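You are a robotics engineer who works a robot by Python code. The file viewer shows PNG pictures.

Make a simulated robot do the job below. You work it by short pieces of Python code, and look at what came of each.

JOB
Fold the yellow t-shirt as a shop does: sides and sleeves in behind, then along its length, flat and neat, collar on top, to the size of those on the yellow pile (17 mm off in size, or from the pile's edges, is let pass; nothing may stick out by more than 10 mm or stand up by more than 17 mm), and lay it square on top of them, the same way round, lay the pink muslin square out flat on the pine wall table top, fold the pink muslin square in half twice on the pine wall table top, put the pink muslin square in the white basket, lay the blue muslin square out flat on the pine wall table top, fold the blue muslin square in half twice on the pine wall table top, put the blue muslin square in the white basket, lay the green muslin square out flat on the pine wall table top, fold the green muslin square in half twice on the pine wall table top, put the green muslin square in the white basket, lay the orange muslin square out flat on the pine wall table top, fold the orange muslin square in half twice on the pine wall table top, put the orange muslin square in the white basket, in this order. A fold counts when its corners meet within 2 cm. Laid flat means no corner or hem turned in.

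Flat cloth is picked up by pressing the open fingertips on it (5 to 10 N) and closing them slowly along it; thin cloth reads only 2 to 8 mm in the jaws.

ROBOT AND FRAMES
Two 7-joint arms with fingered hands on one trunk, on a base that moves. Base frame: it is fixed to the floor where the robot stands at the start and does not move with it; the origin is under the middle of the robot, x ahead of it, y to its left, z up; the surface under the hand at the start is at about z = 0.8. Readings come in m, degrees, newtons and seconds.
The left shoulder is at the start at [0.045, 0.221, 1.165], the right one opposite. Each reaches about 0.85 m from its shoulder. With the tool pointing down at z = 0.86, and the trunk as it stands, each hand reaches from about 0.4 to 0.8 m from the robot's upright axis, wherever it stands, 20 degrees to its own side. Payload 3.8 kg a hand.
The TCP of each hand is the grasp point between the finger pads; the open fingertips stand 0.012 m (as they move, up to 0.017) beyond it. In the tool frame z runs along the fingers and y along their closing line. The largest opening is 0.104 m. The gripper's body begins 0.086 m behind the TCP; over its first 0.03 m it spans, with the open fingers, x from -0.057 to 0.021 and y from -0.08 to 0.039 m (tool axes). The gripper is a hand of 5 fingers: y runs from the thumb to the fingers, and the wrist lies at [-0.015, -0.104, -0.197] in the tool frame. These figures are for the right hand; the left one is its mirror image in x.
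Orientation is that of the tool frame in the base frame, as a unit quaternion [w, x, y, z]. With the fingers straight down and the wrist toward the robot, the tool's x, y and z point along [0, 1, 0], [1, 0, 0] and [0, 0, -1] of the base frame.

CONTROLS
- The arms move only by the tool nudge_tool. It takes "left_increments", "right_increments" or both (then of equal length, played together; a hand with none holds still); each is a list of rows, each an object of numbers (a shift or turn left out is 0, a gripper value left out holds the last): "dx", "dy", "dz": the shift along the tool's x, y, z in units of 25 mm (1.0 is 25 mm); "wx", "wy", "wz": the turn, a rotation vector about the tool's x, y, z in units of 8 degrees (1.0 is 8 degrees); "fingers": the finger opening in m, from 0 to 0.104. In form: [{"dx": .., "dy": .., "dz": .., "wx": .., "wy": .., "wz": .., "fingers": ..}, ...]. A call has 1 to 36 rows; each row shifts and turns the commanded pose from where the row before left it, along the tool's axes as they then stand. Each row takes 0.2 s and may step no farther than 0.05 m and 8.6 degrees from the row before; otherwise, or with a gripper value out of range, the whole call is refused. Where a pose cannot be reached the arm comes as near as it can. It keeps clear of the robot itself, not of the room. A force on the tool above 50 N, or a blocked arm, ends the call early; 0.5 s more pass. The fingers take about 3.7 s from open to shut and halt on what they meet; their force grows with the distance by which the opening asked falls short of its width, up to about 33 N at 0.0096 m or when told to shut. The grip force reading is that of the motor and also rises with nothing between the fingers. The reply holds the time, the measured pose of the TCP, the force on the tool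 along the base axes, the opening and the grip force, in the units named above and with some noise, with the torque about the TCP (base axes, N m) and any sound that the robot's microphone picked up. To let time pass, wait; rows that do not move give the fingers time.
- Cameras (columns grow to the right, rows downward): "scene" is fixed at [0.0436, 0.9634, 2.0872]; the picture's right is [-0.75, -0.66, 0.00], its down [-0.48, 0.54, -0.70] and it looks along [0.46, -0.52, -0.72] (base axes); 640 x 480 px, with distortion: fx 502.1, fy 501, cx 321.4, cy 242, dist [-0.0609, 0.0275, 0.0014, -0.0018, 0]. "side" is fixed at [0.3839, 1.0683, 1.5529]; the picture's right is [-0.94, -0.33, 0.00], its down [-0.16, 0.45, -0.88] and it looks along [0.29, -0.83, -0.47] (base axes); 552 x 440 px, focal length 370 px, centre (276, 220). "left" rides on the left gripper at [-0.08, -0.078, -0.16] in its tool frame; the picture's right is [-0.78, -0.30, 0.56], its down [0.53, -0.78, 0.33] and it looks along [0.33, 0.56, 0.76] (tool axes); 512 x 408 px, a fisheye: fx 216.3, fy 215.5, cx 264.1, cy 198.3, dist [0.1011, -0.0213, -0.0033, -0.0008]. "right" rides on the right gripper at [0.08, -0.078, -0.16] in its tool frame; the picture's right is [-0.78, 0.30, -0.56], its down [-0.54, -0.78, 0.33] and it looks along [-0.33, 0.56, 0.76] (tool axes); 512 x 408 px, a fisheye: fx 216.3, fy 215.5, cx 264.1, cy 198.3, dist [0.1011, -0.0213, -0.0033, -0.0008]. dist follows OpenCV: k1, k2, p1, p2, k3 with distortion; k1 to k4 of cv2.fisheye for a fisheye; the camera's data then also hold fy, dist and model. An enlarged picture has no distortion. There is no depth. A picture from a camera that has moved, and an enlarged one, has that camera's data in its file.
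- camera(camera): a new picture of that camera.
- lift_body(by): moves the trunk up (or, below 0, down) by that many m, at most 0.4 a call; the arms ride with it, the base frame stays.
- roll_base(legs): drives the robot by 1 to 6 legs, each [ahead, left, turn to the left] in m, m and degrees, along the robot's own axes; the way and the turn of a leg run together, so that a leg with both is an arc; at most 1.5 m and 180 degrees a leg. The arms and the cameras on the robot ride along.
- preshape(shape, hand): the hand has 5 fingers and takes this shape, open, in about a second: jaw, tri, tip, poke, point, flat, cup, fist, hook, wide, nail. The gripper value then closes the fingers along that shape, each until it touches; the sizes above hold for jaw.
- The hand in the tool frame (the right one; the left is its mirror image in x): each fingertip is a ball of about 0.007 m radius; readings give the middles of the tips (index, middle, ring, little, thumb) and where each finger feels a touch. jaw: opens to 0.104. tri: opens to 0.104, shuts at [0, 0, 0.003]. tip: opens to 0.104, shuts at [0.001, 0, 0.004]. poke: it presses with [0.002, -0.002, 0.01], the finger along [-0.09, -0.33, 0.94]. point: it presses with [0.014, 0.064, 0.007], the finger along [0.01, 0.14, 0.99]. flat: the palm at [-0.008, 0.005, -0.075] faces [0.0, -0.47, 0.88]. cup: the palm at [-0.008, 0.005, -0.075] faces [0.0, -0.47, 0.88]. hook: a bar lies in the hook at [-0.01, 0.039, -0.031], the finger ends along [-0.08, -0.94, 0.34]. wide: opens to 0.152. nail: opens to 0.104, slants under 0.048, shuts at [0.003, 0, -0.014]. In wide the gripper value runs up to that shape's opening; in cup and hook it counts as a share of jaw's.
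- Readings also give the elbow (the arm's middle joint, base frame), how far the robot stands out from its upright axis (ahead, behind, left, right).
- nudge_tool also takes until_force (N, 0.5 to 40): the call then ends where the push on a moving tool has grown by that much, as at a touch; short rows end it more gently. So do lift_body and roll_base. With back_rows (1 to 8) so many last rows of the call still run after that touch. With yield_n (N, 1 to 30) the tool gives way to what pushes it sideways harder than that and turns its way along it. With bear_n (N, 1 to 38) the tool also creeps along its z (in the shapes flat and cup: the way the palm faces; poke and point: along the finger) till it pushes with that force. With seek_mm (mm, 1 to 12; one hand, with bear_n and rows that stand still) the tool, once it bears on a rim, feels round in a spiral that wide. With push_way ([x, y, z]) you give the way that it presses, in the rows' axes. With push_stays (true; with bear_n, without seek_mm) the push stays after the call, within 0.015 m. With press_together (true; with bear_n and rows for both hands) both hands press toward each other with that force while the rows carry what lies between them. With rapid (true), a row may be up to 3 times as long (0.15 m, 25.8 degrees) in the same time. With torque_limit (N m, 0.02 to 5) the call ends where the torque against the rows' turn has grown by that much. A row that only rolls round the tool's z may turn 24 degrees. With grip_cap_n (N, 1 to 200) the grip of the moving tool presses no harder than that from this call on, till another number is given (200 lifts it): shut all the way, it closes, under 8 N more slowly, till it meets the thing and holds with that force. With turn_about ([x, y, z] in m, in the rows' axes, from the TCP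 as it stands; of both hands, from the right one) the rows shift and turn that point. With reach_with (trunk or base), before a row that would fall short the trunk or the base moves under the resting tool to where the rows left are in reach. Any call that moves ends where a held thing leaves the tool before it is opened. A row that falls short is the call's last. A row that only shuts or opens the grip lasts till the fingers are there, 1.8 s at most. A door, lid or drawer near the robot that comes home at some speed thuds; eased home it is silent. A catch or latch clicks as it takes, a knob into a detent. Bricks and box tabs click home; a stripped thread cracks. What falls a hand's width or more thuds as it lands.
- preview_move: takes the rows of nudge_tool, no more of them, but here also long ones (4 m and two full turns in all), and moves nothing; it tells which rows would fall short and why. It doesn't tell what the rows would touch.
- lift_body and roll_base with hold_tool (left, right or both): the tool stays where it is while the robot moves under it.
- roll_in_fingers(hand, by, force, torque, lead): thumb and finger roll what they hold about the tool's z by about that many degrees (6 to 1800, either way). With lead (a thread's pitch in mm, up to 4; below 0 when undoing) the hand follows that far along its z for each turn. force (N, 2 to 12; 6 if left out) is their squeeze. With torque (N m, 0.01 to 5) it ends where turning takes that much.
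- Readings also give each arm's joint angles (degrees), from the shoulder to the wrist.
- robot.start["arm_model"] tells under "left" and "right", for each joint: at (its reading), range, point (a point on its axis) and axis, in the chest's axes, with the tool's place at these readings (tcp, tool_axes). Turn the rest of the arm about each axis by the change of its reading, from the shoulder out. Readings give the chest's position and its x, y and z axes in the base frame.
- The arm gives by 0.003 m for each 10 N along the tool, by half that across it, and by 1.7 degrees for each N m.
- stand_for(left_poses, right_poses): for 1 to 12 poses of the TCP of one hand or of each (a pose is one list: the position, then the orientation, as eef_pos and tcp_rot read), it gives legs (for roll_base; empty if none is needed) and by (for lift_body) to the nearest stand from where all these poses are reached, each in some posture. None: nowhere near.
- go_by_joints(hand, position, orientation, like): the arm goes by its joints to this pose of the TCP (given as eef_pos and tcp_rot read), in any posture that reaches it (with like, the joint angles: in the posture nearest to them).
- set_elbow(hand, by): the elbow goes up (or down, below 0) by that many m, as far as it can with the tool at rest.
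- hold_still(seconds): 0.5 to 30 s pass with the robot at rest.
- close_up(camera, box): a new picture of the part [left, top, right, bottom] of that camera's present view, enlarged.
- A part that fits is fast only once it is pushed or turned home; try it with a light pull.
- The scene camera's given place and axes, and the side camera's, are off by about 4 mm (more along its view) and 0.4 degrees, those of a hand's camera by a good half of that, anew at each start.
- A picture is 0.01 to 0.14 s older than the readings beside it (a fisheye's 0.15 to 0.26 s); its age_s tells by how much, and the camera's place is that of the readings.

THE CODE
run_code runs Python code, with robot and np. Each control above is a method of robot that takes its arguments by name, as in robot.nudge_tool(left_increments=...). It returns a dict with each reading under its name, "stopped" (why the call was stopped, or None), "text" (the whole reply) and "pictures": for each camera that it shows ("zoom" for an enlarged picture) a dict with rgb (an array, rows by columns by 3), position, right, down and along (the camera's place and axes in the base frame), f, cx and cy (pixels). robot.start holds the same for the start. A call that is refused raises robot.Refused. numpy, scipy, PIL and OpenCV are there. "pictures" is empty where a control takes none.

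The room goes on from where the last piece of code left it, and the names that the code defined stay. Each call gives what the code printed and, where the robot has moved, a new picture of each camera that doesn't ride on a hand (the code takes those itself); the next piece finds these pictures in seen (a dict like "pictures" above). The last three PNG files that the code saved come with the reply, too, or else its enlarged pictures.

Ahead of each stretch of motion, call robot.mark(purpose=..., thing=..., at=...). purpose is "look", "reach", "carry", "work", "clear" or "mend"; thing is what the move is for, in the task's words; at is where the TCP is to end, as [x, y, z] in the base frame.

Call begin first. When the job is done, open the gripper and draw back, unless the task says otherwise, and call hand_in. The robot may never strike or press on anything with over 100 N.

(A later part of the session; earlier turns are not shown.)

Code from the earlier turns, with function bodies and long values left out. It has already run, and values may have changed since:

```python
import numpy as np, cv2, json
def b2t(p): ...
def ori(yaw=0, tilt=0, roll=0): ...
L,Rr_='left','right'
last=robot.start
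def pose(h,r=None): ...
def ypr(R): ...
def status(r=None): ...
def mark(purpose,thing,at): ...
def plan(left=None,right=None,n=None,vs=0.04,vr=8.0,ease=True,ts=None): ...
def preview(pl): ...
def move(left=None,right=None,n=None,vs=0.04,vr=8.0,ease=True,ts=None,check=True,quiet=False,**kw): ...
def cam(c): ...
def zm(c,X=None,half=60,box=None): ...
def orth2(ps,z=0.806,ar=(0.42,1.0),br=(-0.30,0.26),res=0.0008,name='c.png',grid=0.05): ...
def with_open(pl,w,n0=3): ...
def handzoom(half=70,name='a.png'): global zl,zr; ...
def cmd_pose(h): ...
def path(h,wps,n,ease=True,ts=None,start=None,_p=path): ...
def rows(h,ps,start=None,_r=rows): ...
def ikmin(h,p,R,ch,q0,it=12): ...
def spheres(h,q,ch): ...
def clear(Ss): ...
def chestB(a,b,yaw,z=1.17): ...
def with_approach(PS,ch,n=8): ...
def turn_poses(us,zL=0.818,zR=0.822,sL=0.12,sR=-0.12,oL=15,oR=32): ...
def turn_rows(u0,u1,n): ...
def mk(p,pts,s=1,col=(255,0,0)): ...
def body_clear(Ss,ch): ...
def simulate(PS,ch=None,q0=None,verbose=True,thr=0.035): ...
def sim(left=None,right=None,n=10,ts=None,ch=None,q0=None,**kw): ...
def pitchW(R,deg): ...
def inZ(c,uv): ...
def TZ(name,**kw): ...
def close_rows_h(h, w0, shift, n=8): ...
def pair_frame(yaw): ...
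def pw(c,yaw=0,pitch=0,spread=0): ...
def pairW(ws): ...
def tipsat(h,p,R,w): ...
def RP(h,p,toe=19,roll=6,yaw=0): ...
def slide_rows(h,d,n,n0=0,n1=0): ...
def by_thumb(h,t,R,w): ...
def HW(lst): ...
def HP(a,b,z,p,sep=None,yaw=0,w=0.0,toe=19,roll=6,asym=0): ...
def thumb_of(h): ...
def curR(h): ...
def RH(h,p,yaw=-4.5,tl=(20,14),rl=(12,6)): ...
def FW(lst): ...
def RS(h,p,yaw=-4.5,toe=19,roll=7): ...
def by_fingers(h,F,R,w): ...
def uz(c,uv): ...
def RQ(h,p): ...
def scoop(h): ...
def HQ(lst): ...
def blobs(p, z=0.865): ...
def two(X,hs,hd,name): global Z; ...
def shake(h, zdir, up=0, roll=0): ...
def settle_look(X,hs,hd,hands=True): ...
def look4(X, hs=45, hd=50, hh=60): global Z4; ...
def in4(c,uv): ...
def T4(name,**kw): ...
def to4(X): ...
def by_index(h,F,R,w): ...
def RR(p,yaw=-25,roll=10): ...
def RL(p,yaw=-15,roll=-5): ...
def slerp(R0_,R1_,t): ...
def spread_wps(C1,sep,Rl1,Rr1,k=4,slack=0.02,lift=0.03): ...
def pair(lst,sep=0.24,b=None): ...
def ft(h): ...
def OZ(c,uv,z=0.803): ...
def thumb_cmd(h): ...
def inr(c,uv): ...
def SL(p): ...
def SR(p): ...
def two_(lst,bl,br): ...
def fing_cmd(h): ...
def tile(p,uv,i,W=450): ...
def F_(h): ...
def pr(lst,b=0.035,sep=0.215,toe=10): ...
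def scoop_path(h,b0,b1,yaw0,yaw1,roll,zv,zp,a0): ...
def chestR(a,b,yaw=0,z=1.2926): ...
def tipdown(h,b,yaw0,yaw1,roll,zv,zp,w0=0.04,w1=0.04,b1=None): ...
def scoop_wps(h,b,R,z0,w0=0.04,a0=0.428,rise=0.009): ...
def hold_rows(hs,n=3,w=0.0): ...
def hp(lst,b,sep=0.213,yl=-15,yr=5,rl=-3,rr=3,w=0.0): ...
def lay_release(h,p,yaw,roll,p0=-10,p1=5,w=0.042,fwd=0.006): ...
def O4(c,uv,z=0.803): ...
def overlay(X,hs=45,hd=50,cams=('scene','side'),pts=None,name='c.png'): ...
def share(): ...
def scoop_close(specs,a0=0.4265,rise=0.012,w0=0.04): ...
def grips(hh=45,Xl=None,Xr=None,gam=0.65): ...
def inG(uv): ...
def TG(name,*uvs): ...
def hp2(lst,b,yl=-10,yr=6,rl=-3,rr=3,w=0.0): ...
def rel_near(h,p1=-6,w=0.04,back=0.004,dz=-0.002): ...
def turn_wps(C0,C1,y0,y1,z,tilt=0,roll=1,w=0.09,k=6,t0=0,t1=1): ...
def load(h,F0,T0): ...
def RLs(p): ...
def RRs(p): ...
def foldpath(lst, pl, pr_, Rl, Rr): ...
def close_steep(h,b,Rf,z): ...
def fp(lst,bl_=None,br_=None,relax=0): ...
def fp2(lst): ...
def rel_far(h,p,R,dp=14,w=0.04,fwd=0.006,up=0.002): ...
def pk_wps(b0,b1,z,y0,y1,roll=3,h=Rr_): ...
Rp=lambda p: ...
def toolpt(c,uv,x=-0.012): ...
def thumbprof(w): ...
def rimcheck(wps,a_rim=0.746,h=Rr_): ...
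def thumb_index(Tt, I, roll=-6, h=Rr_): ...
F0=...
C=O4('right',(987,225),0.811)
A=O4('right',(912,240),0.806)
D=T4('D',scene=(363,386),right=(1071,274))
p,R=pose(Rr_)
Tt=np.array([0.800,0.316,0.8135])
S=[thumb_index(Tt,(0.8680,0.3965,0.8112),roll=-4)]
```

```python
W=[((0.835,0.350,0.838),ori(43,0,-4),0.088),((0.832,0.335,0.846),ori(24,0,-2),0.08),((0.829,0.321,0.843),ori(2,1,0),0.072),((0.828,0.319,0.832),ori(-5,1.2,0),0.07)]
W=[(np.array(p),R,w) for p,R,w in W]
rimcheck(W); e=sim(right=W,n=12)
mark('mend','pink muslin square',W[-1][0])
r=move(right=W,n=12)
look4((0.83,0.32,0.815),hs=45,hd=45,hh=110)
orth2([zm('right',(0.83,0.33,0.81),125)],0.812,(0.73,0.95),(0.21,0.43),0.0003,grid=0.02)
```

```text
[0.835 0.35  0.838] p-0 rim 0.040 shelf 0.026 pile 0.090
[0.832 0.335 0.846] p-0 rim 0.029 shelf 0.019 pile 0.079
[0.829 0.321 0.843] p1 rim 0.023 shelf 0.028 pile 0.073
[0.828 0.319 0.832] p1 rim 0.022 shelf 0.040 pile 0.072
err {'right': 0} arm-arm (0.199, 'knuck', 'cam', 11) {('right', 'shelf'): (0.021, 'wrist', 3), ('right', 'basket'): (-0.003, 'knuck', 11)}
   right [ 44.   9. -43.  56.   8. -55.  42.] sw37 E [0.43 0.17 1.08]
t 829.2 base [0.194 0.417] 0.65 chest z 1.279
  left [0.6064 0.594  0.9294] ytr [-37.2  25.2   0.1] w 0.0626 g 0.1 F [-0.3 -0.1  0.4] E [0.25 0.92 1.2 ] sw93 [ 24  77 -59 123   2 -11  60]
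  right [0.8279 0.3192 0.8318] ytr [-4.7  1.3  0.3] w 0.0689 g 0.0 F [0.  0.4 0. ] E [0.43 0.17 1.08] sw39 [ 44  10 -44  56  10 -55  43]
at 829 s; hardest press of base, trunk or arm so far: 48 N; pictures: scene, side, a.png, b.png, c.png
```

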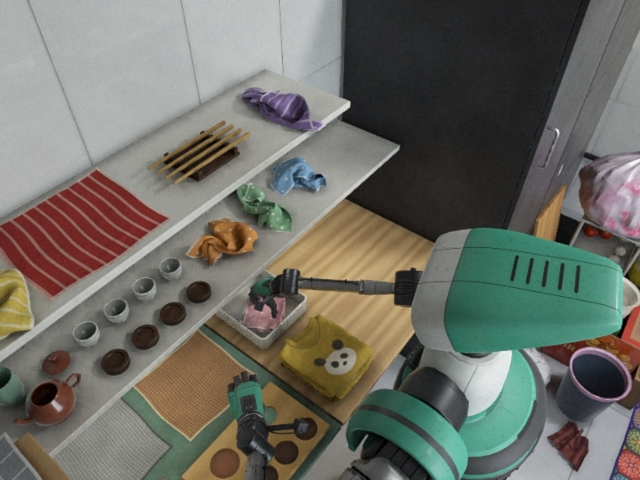

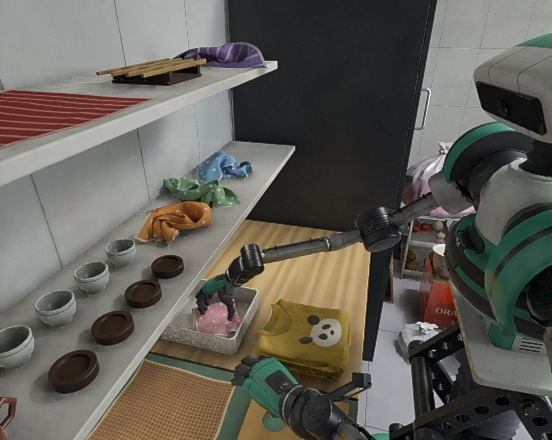

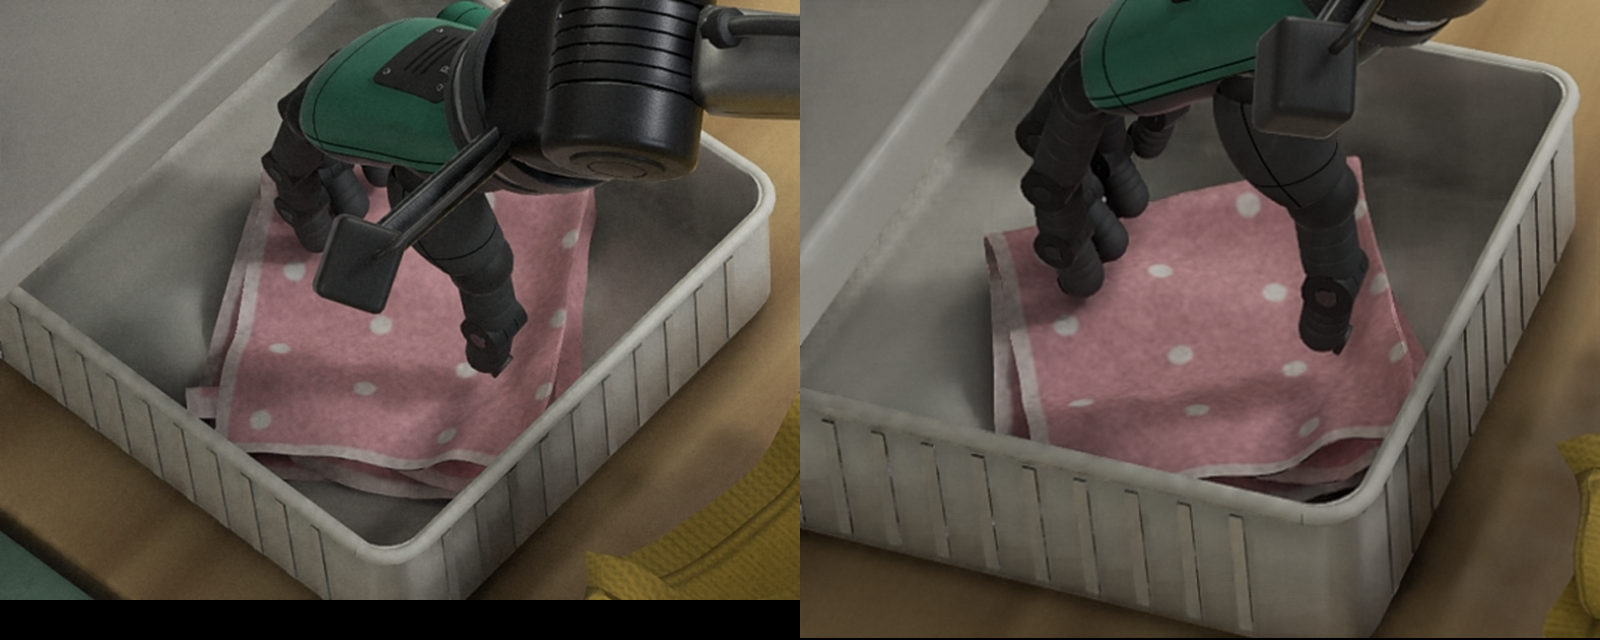

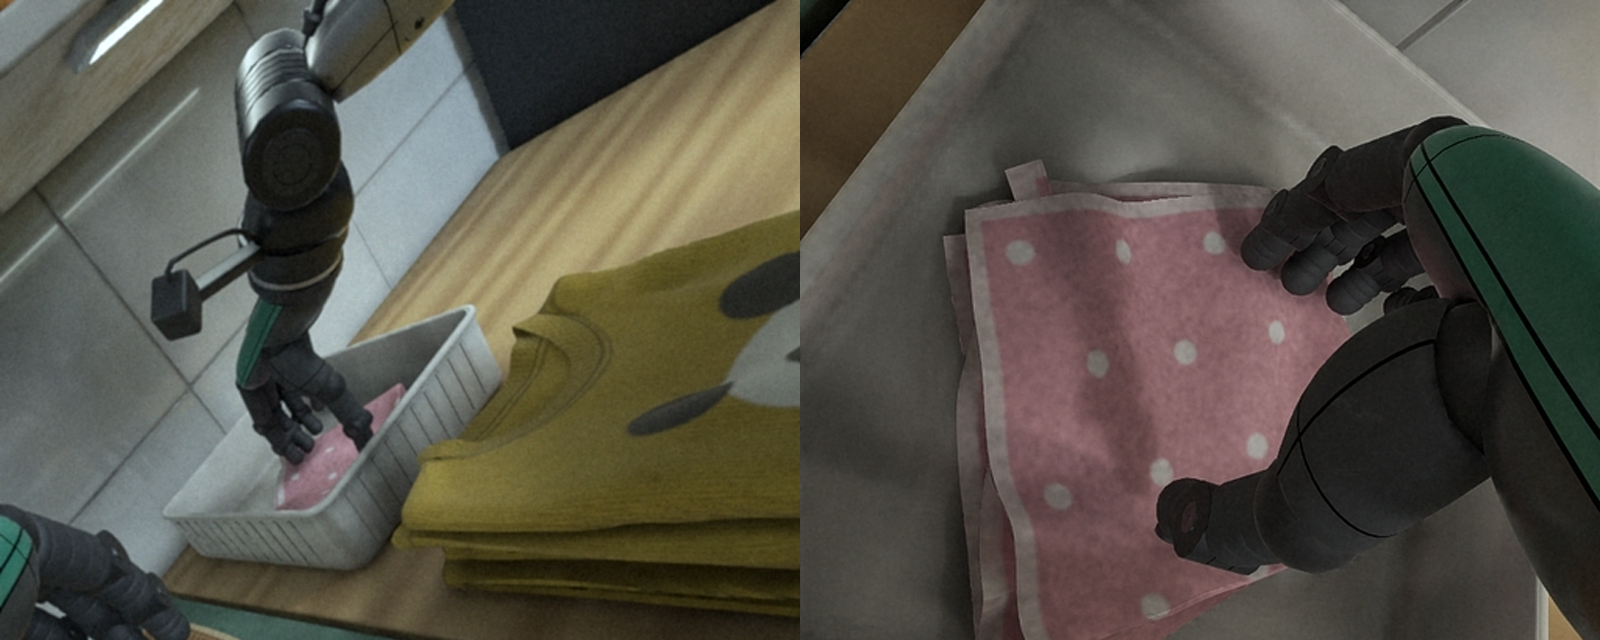

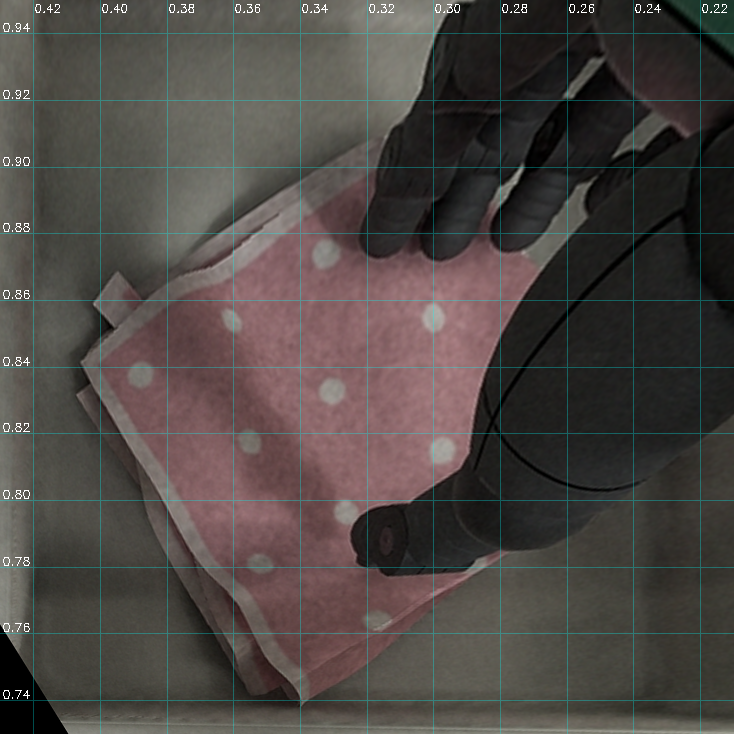

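```python
mark('mend','pink muslin square',(0.838,0.312,0.816)); F0=F_(Rr_); T0=b2t(last['right_ft_torque'])
r=move(right=[((0.828,0.319,0.8155),ori(-5,1.2,0),0.07)],n=4,quiet=True)
Fz,yy=load(Rr_,F0,T0)
if 1.5<Fz<12 and abs(yy)<0.034:
    W=turn_wps((0.828,0.319),(0.839,0.314),-5,51,0.8155,tilt=1.2,roll=0,w=0.07)
    r=move(right=W,n=12); load(Rr_,F0,T0)
else: status()
look4((0.83,0.32,0.815),hs=45,hd=45,hh=110)
orth2([zm('right',(0.83,0.33,0.81),125)],0.812,(0.73,0.95),(0.21,0.43),0.0003,grid=0.02)
```

```text
right Fz 4.0 load at tool x,y [ 0.005 -0.038]
t 830.5 base [0.194 0.417] 0.65 chest z 1.279
  left [0.6061 0.5941 0.9295] ytr [-37.1  25.2   0.2] w 0.0626 g 0.0 F [-0.2 -0.2  0.5] E [0.25 0.92 1.2 ] sw93 [ 24  77 -59 123   2 -11  60]
  right [0.8286 0.3196 0.818 ] ytr [-5.   1.2 -0.4] w 0.0703 g 0.0 F [0.3 0.2 4. ] E [0.43 0.18 1.08] sw38 [ 44   8 -45  52   8 -53  44]
at 830 s; hardest press of base, trunk or arm so far: 48 N; pictures: scene, side, a.png, b.png, c.png
```

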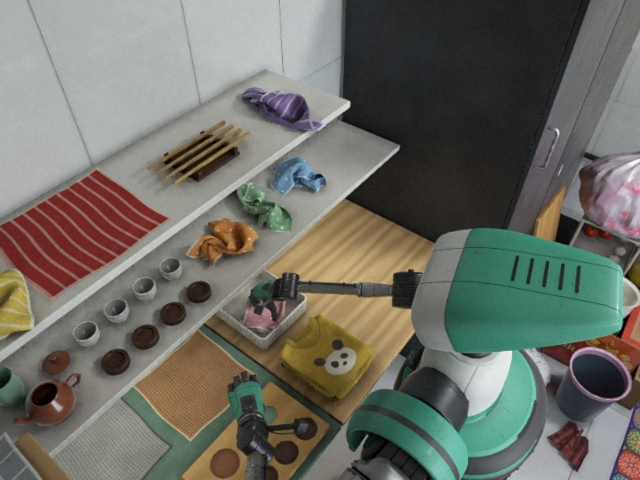

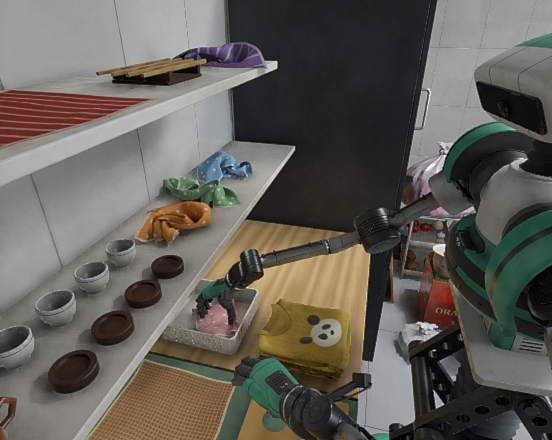

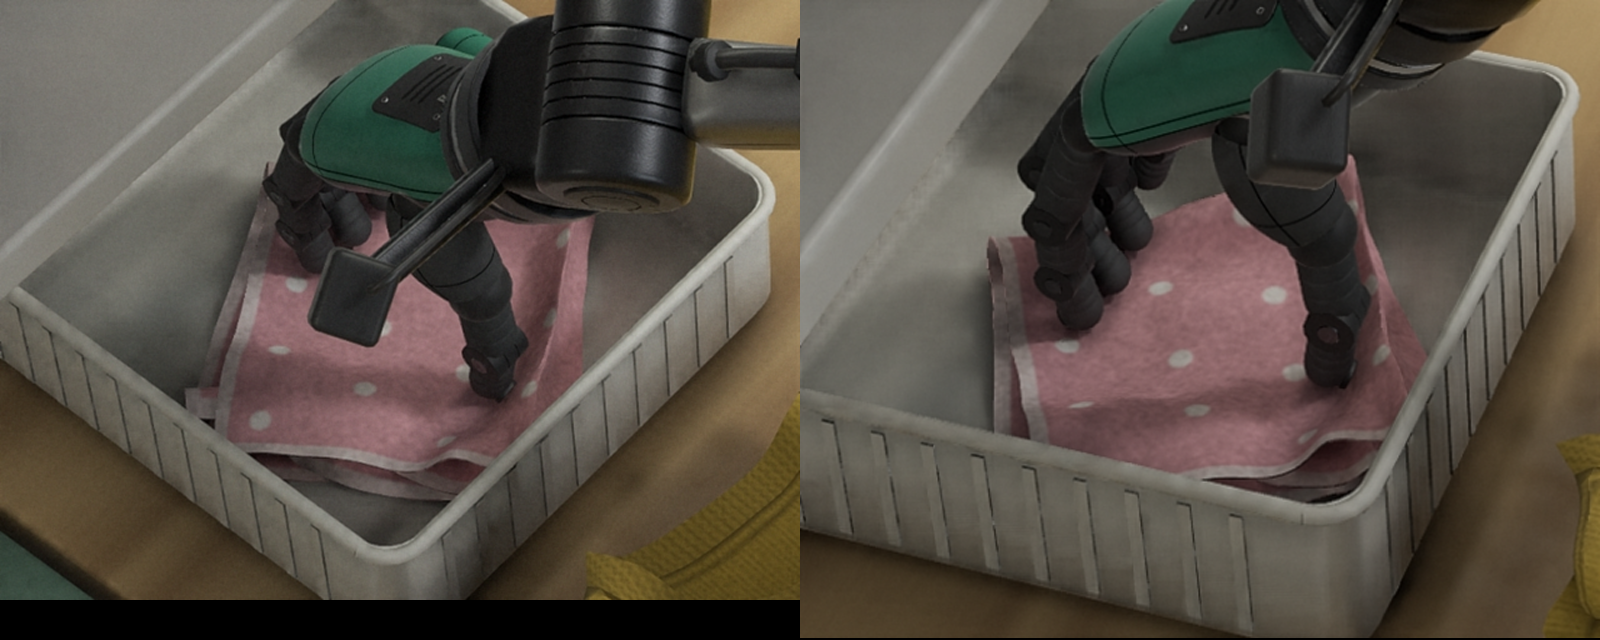

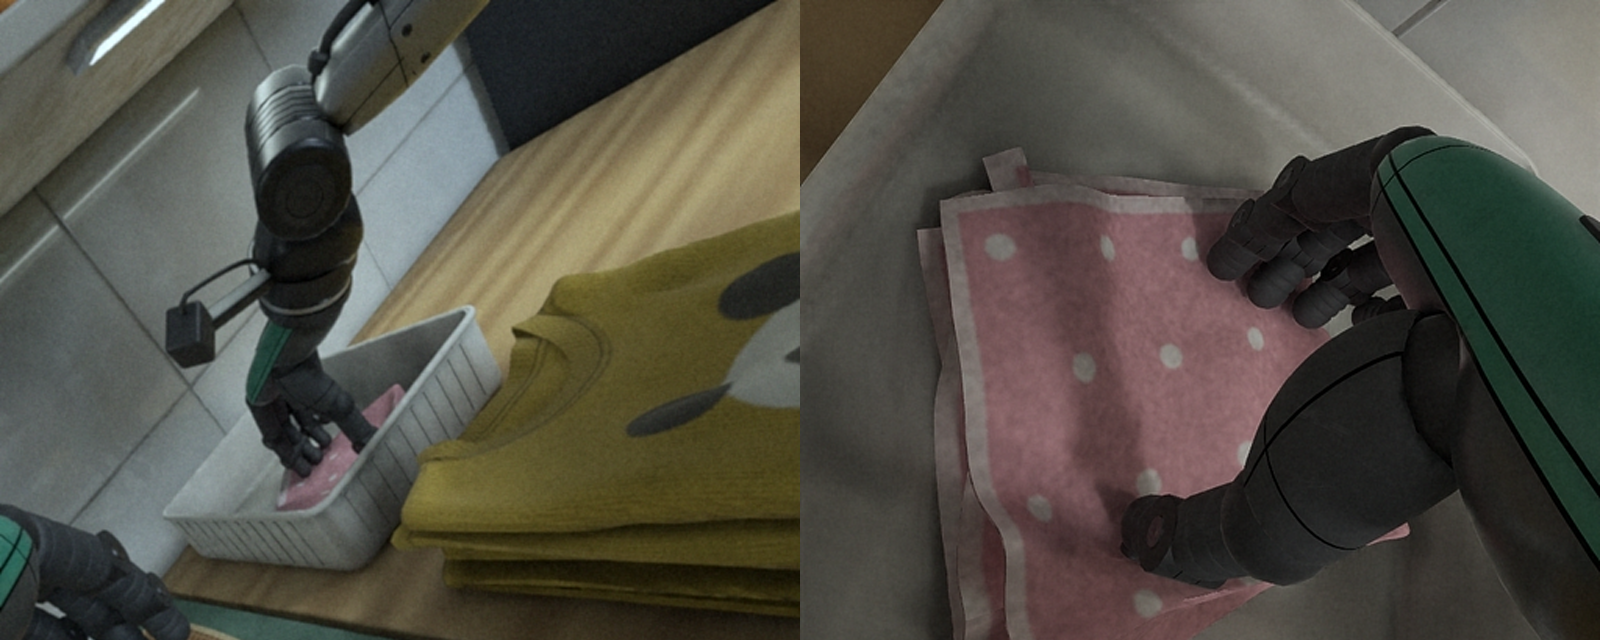

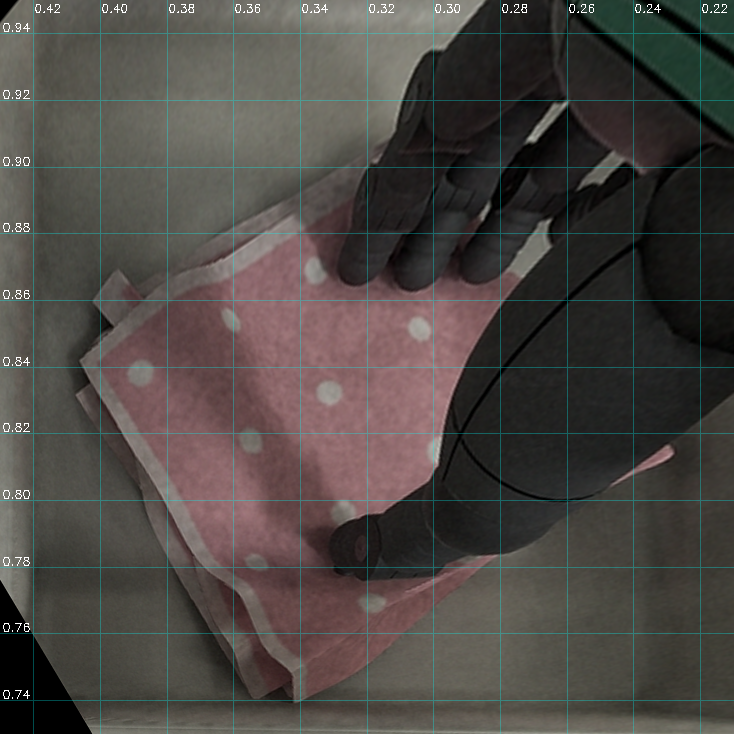

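```python
r=move(right=[((0.828,0.319,0.8153),ori(-5,-0.9,0),0.07)],n=2,quiet=True)
Fz,yy=load(Rr_,F0,T0)
if 1.5<Fz<12 and abs(yy)<0.032:
    W=turn_wps((0.828,0.319),(0.839,0.314),-5,51,0.8153,tilt=-0.9,roll=0,w=0.07)
    r=move(right=W,n=12); load(Rr_,F0,T0)
    look4((0.83,0.32,0.815),hs=45,hd=45,hh=110)
    orth2([zm('right',(0.83,0.33,0.81),125)],0.812,(0.73,0.95),(0.21,0.43),0.0003,grid=0.02)
else: status()
```

```text
right Fz 4.0 load at tool x,y [-0.005  0.033]
t 831.2 base [0.194 0.417] 0.65 chest z 1.279
  left [0.606  0.5941 0.9296] ytr [-37.1  25.2   0.2] w 0.0626 g 0.0 F [-0.3 -0.2  0.5] E [0.25 0.92 1.2 ] sw93 [ 24  77 -59 123   2 -11  60]
  right [0.8289 0.3191 0.8184] ytr [-5.  -0.2  0.1] w 0.0711 g 0.0 F [-0.1  0.7  4. ] E [0.43 0.18 1.08] sw38 [ 46   8 -44  51  10 -53  42]
at 831 s; hardest press of base, trunk or arm so far: 48 N; pictures: scene, side
```

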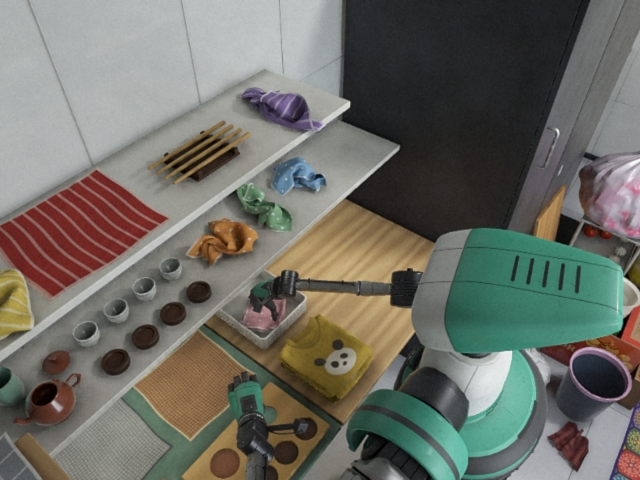

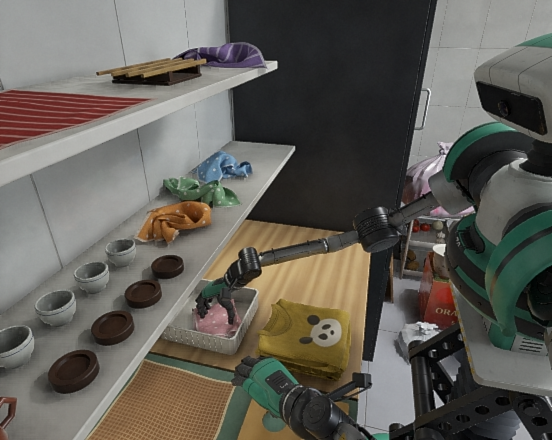

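```python
W=[((0.8285,0.319,0.8152),ori(-4.5,0.2,0),0.07)]+turn_wps((0.828,0.319),(0.839,0.314),-5,51,0.8152,tilt=0.2,roll=0,w=0.07)
r=move(right=W,n=14,ts=list(np.linspace(0.14,1,7)),ease=False); load(Rr_,F0,T0)
look4((0.83,0.32,0.815),hs=45,hd=45,hh=110)
orth2([zm('right',(0.83,0.33,0.81),125)],0.812,(0.73,0.95),(0.21,0.43),0.0003,grid=0.02)
```

```text
right hand would fall short: row 14 (row 14: the arm is stretched; short by 0.002 m and 5.0 degrees; the last pose is in reach with the trunk moved by -0.1 m; with reach_with the robot looks for a place from which the rows are in reach)
Traceback (most recent call last):
  File "code349", line 2, in <module>
    r=move(right=W,n=14,ts=list(np.linspace(0.14,1,7)),ease=False); load(Rr_,F0,T0)
  File "code13", line 69, in move
    if 'every row is in reach' not in t: print(t); raise Exception('out of reach')
                                                   ^^^^^^^^^^^^^^^^^^^^^^^^^^^^^^^
Exception: out of reach
at 831 s; hardest press of base, trunk or arm so far: 48 N; pictures: scene, side
```

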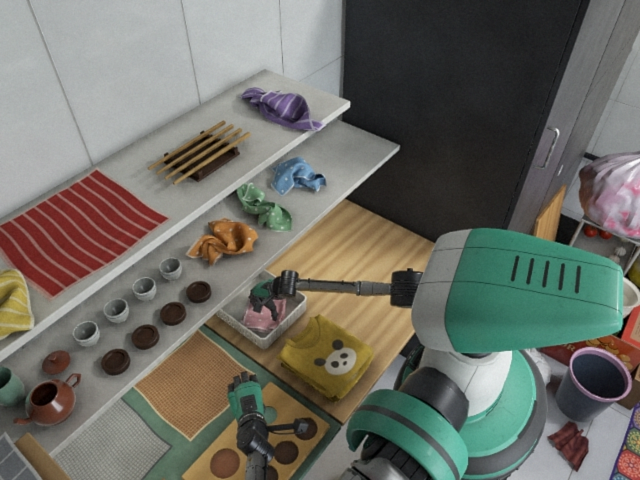

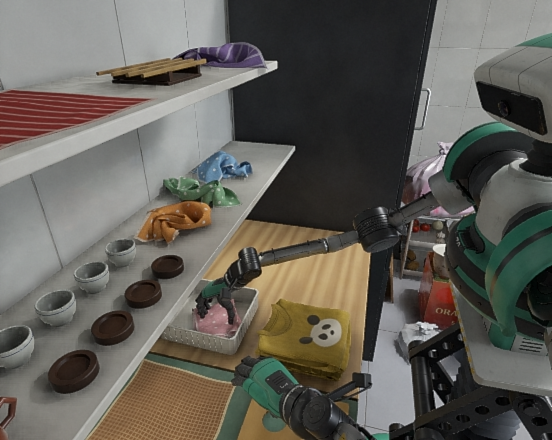

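```python
W=[((0.8285,0.319,0.8152),ori(-4.5,0.2,0),0.07)]+turn_wps((0.828,0.319),(0.835,0.315),-5,48,0.8152,tilt=0.2,roll=0,w=0.07)
r=move(right=W,n=14,ts=list(np.linspace(0.14,1,7)),ease=False); load(Rr_,F0,T0)
look4((0.83,0.32,0.815),hs=45,hd=45,hh=110)
orth2([zm('right',(0.83,0.33,0.81),125)],0.812,(0.73,0.95),(0.21,0.43),0.0003,grid=0.02)
```

```text
t 834.5 base [0.194 0.417] 0.65 chest z 1.279
  left [0.606  0.594  0.9297] ytr [-37.1  25.2   0.2] w 0.0626 g 0.1 F [-0.1 -0.1  0.2] E [0.25 0.92 1.2 ] sw93 [ 24  77 -59 123   2 -11  60]
  right [0.834  0.3148 0.8166] ytr [47.8  0.   0.6] w 0.0598 g 1.7 F [0.5 0.4 5. ] E [0.48 0.2  1.15] sw35 [ 60   2 -36  15  66 -46 -59]
right Fz 5.0 load at tool x,y [ 0.001 -0.006]
at 835 s; hardest press of base, trunk or arm so far: 48 N; pictures: scene, side, a.png, b.png, c.png
```

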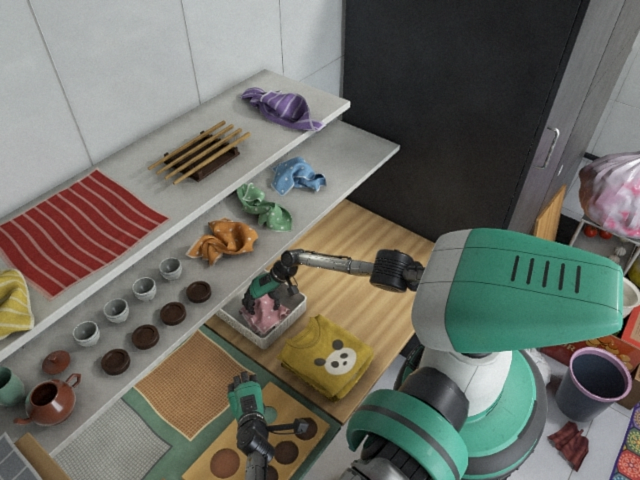

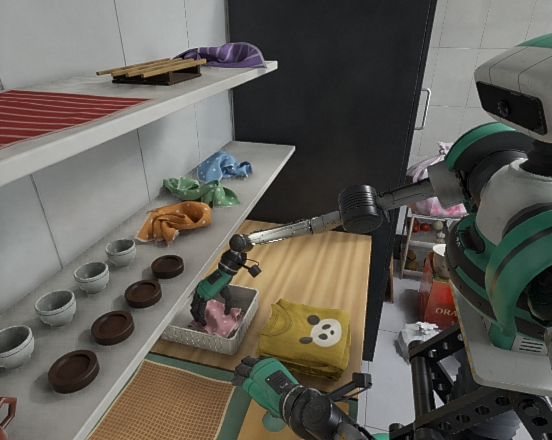

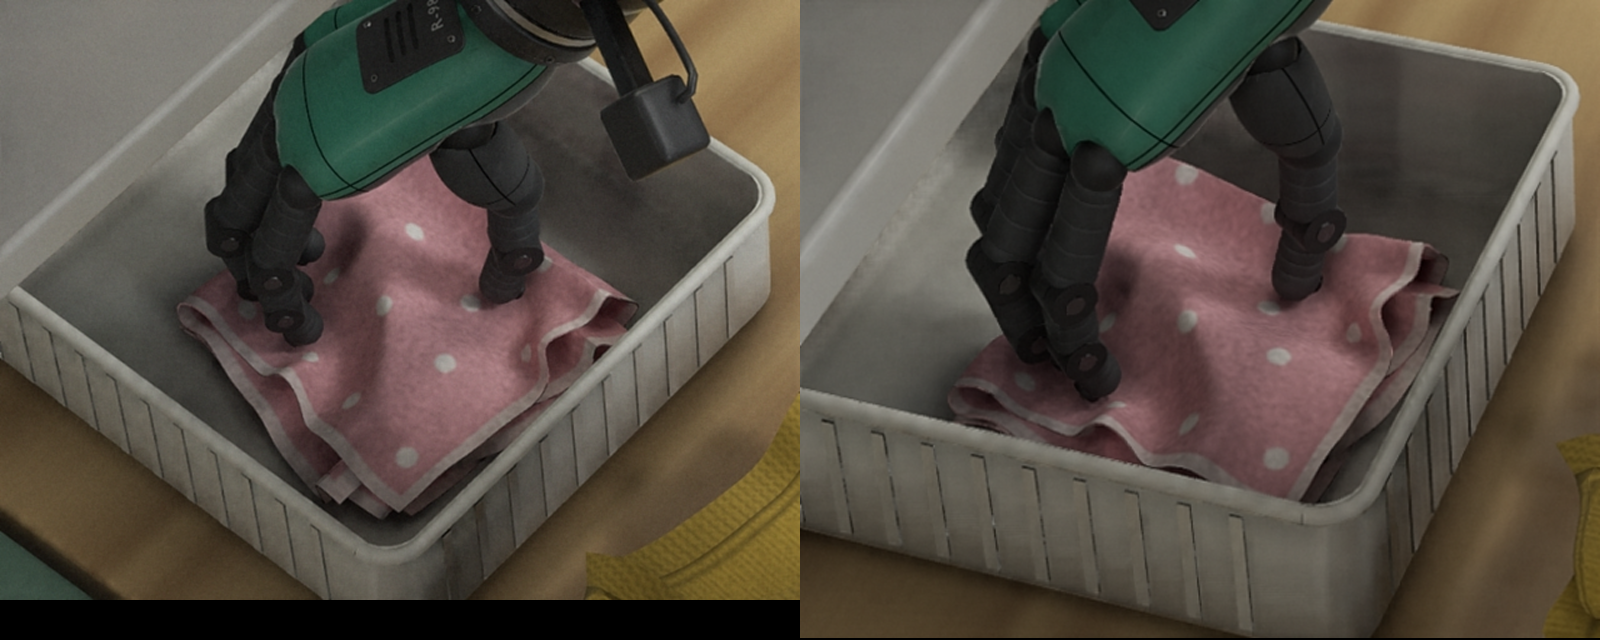

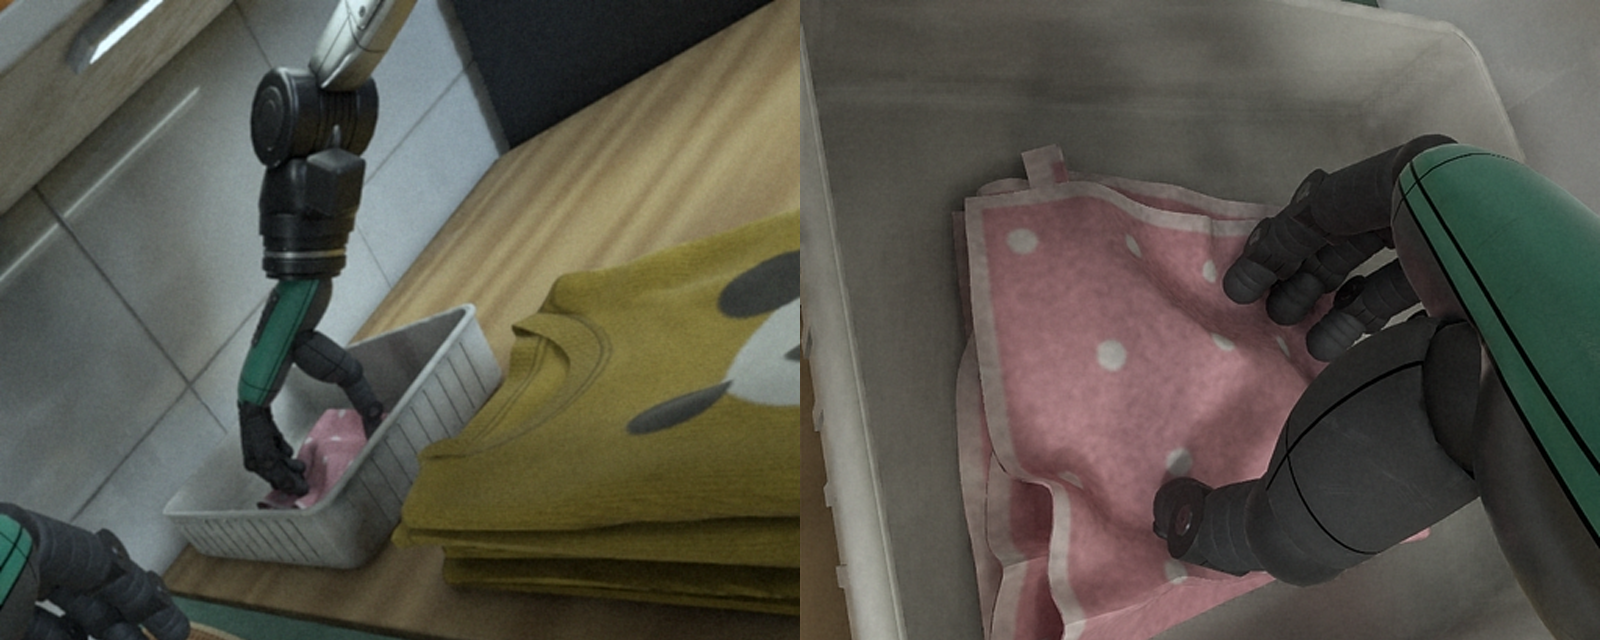

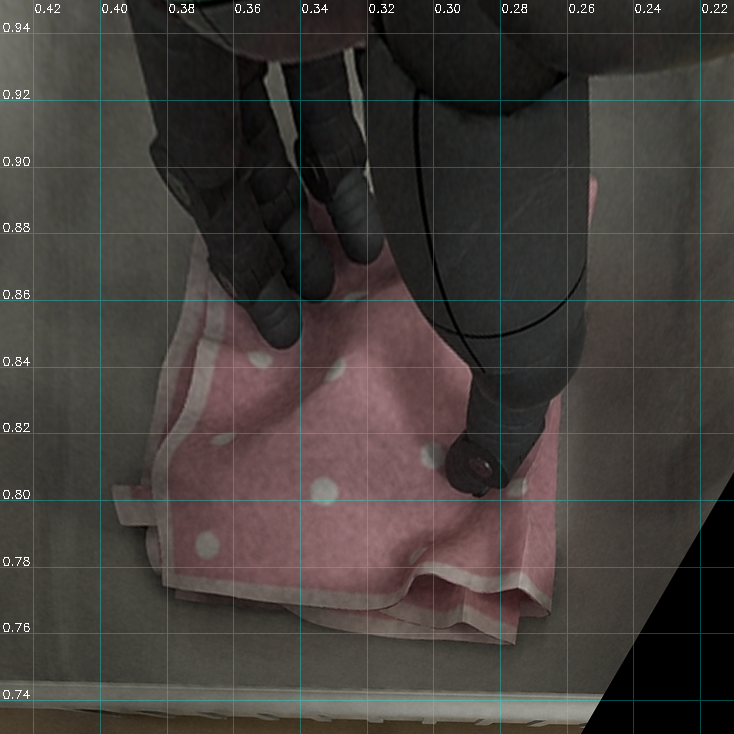

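```python
p,R=cmd_pose(Rr_); tt=p+R@np.array([0,-0.008-0.030,0.002])
Rk=ori(-19,0,2)
def sweep_pose(s,zt,zf,psi=-19,roll=2,Fp=(0.890,0.360)):
    d=np.array([np.cos(np.radians(psi)),np.sin(np.radians(psi))]); Tt=np.r_[np.array(Fp)-d*s,zt]
    pit=np.degrees(np.arcsin((zf-zt+0.002)/s)); return by_fingers(Rr_,(Fp[0],Fp[1],zf),ori(psi,pit,roll),s-0.015)
W0=[by_thumb(Rr_,tt+[0.002,0,0.0005],ori(47,0.2,0),0.074)]
W=[((0.838,0.320,0.84),ori(42,0,0),0.072),((0.845,0.345,0.847),ori(12,1,1),0.066),sweep_pose(0.074,0.840,0.840),sweep_pose(0.073,0.832,0.832)]
W=[(np.array(a),b,c) for a,b,c in W]
rimcheck(W); t=preview(plan(right=W0+W+[sweep_pose(0.073,0.812,0.813),sweep_pose(0.108,0.812,0.813)],n=24)); print(t[:400]); print(tipsat(Rr_,*W[-1]))
```

```text
[0.838 0.32  0.84 ] p-0 rim 0.047 shelf 0.025 pile 0.097
[0.845 0.345 0.847] p1 rim 0.043 shelf 0.020 pile 0.092
[0.855 0.372 0.843] p2 rim 0.057 shelf 0.026 pile 0.091
[0.856 0.372 0.835] p2 rim 0.056 shelf 0.034 pile 0.086
right hand would fall short: row 1 (row 1: the arm is stretched; short by 0.007 m and 1.0 degrees; another posture of the arm reaches the last pose; with reach_with the robot looks for a place from which the rows are in reach)
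[[0.892 0.366 0.832]
 [0.886 0.35  0.832]
 [0.882 0.333 0.835]
 [0.875 0.319 0.849]
 [0.821 0.384 0.832]]
at 835 s; hardest press of base, trunk or arm so far: 48 N; pictures: scene, side
```

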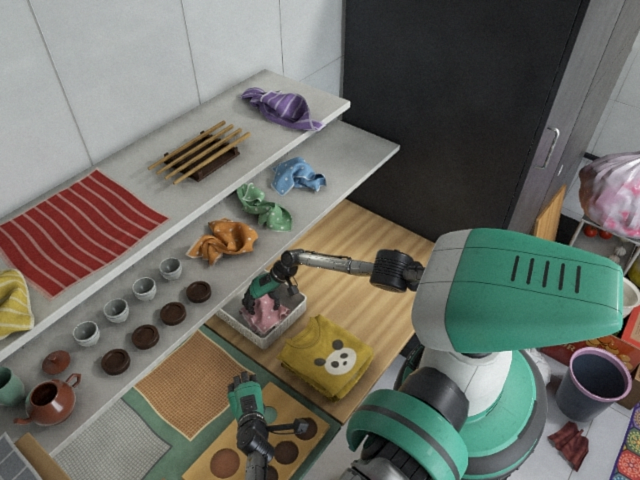

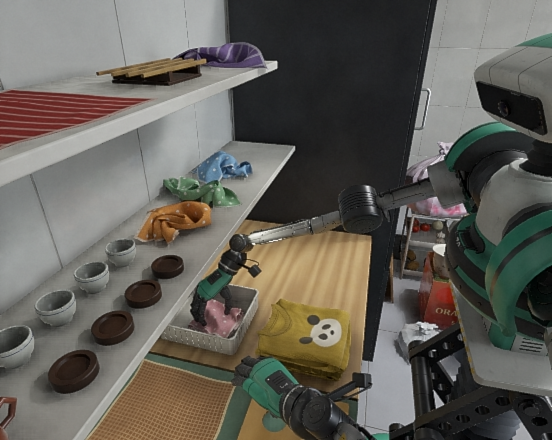

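```python
W0=[(np.array((0.835,0.316,0.8158)),ori(46.5,0.2,0),0.076)]
mark('mend','pink muslin square',W[-1][0])
r=move(right=W0,n=3,quiet=True); print(last['right_width'])
r=move(right=W,n=13)
look4((0.83,0.36,0.815),hs=40,hd=40,hh=80)
orth2([zm('right',(0.83,0.33,0.81),125)],0.812,(0.73,0.95),(0.21,0.43),0.0003,grid=0.02)
```

```text
0.0798
t 839.2 base [0.194 0.417] 0.65 chest z 1.279
  left [0.6064 0.5939 0.9294] ytr [-37.2  25.2   0.1] w 0.0626 g 0.1 F [-0.1 -0.1  0.5] E [0.25 0.92 1.2 ] sw93 [ 24  77 -59 123   2 -11  60]
  right [0.8565 0.3714 0.8344] ytr [-19.    1.4   1.6] w 0.0584 g 0.0 F [0.1 0.5 0. ] E [0.46 0.26 1.14] sw45 [ 59  -7 -54  25   7 -51  64]
at 839 s; hardest press of base, trunk or arm so far: 48 N; pictures: scene, side, a.png, b.png, c.png
```

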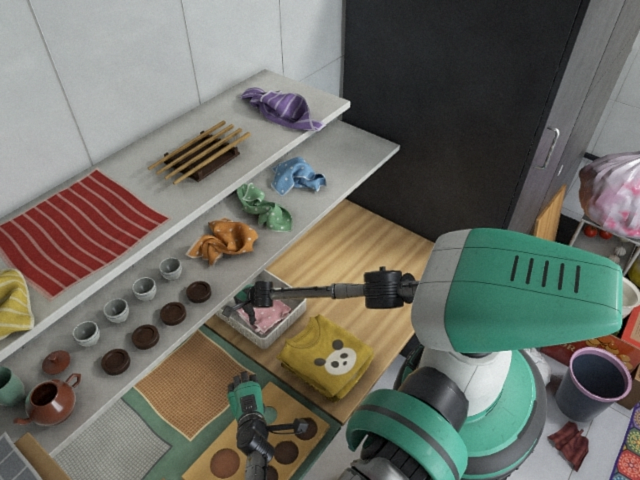

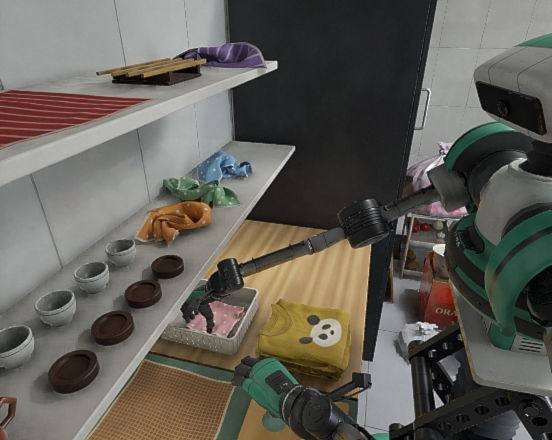

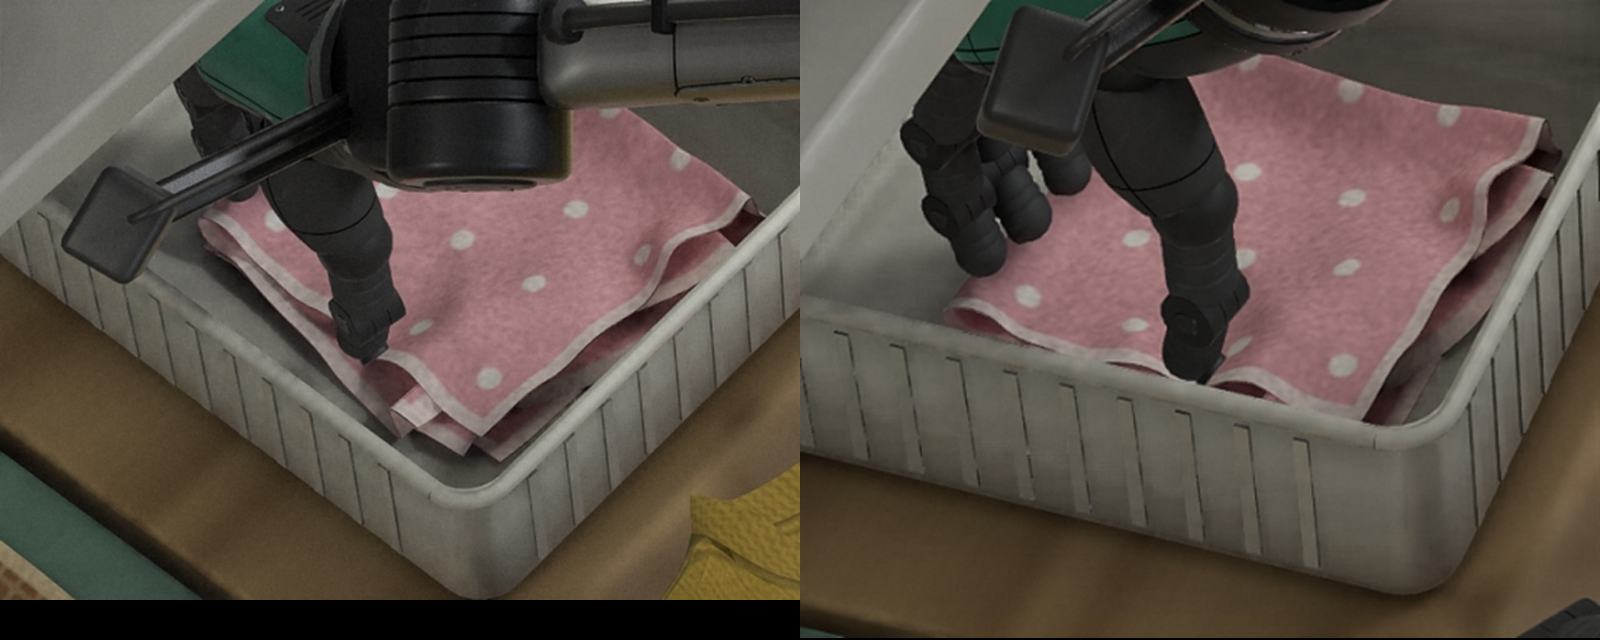

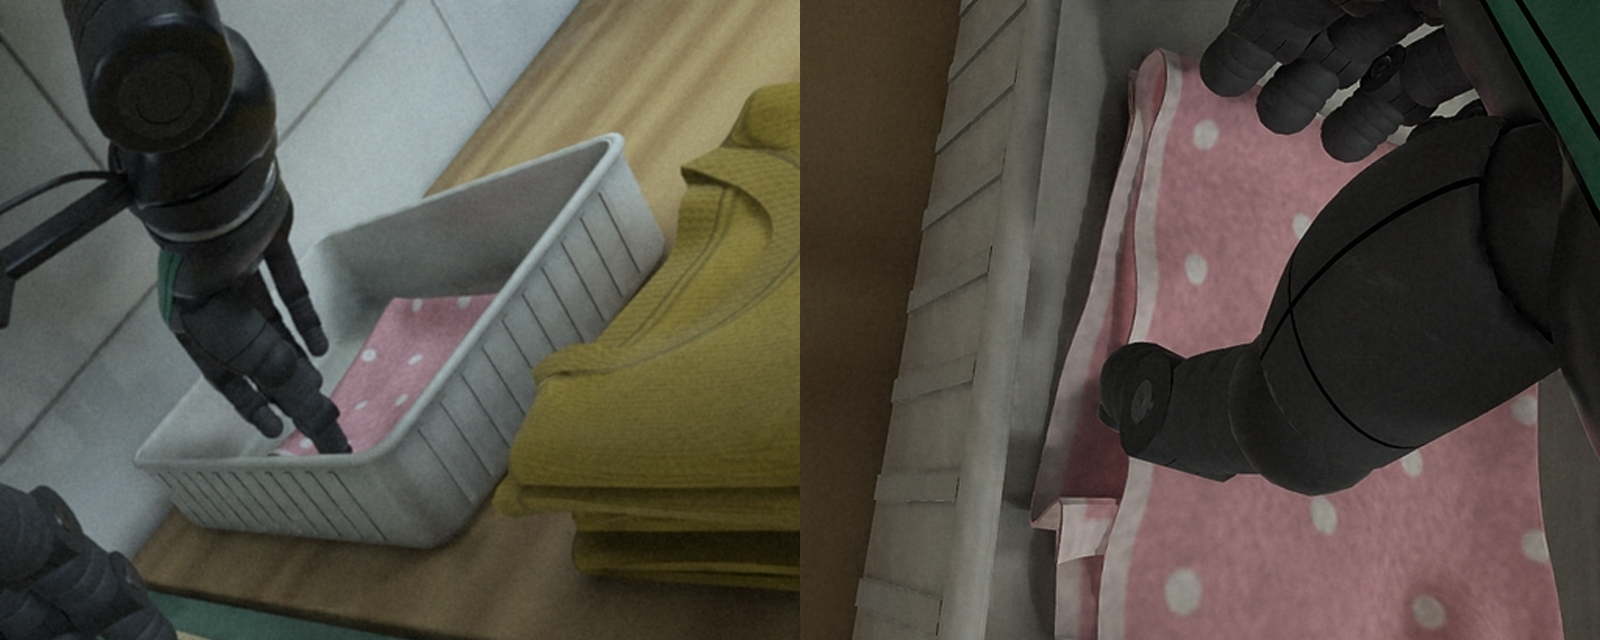

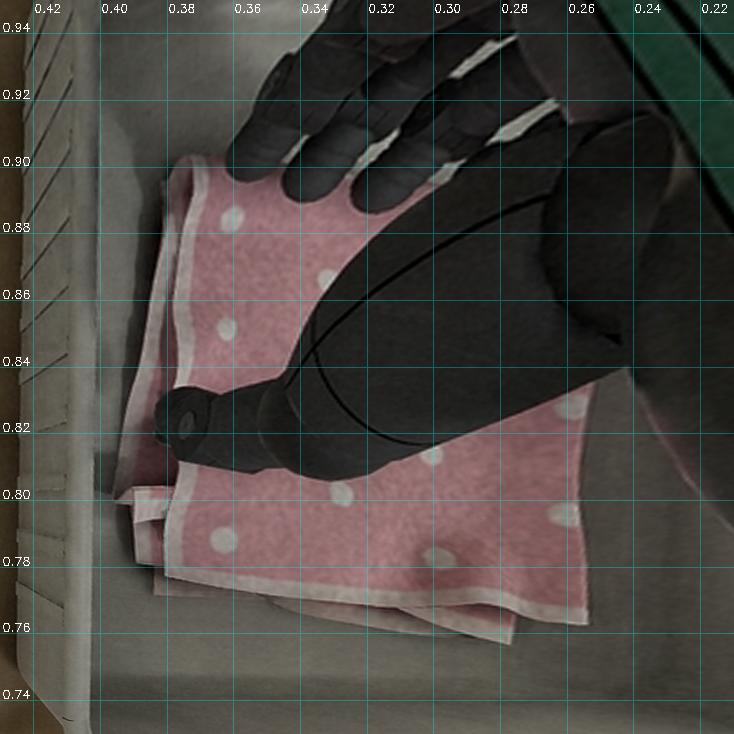

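```python
T4('D',scene=(414,427),right=(1060,562)); T4('D2',scene=(390,408),right=(1058,498)); T4('thumb',scene=(362,338),side=(1192,352),right=(1132,385))
p,R=pose(Rr_); print((np.array(last['right_fingertips'])@R.T+p).round(4))
kw=dict(psi=-12,roll=2,Fp=(0.887,0.373))
W=[sweep_pose(0.068,0.826,0.826,**kw),sweep_pose(0.066,0.8128,0.8118,**kw)]
S=[sweep_pose(0.083,0.8126,0.8118,**kw),sweep_pose(0.100,0.8126,0.8118,**kw)]
t=preview(plan(right=W+S,n=14)); print(t[:300])
if 'every row is in reach' in t:
    mark('mend','pink muslin square',W[-1][0]); F0=F_(Rr_); T0=b2t(last['right_ft_torque'])
    r=move(right=W,n=6); load(Rr_,F0,T0)
    look4((0.81,0.38,0.815),hs=30,hd=30,hh=55)
```

```text
D [0.7936 0.3931 0.8184] [array([ 1.6, -1.7]), array([-3.2,  0. ])]
D2 [0.8038 0.3934 0.8183] [array([0.1, 0.4]), array([0.2, 0.1])]
thumb [0.8224 0.3848 0.8298] [array([-0.7, -0.8]), array([-0.7,  2.1]), array([2.2, 2.4])]
[[0.8925 0.3657 0.8306]
 [0.8878 0.3496 0.8306]
 [0.8819 0.3323 0.8344]
 [0.8791 0.3187 0.846 ]
 [0.8231 0.3836 0.8306]]
every row is in reach
t 840.8 base [0.194 0.417] 0.65 chest z 1.279
  left [0.6059 0.5945 0.9295] ytr [-37.2  25.2   0.1] w 0.0626 g 0.1 F [-0.1  0.   0.5] E [0.25 0.92 1.2 ] sw93 [ 24  77 -59 123   2 -11  60]
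  right [0.8554 0.3805 0.8176] ytr [-12.    0.9   2.3] w 0.0511 g 0.1 F [0.1 0.3 2.7] E [0.47 0.27 1.15] sw54 [ 61  -9 -62  16  19 -42  58]
right Fz 2.7 load at tool x,y [-0.005  0.049]
at 841 s; hardest press of base, trunk or arm so far: 48 N; pictures: scene, side, a.png, b.png
```

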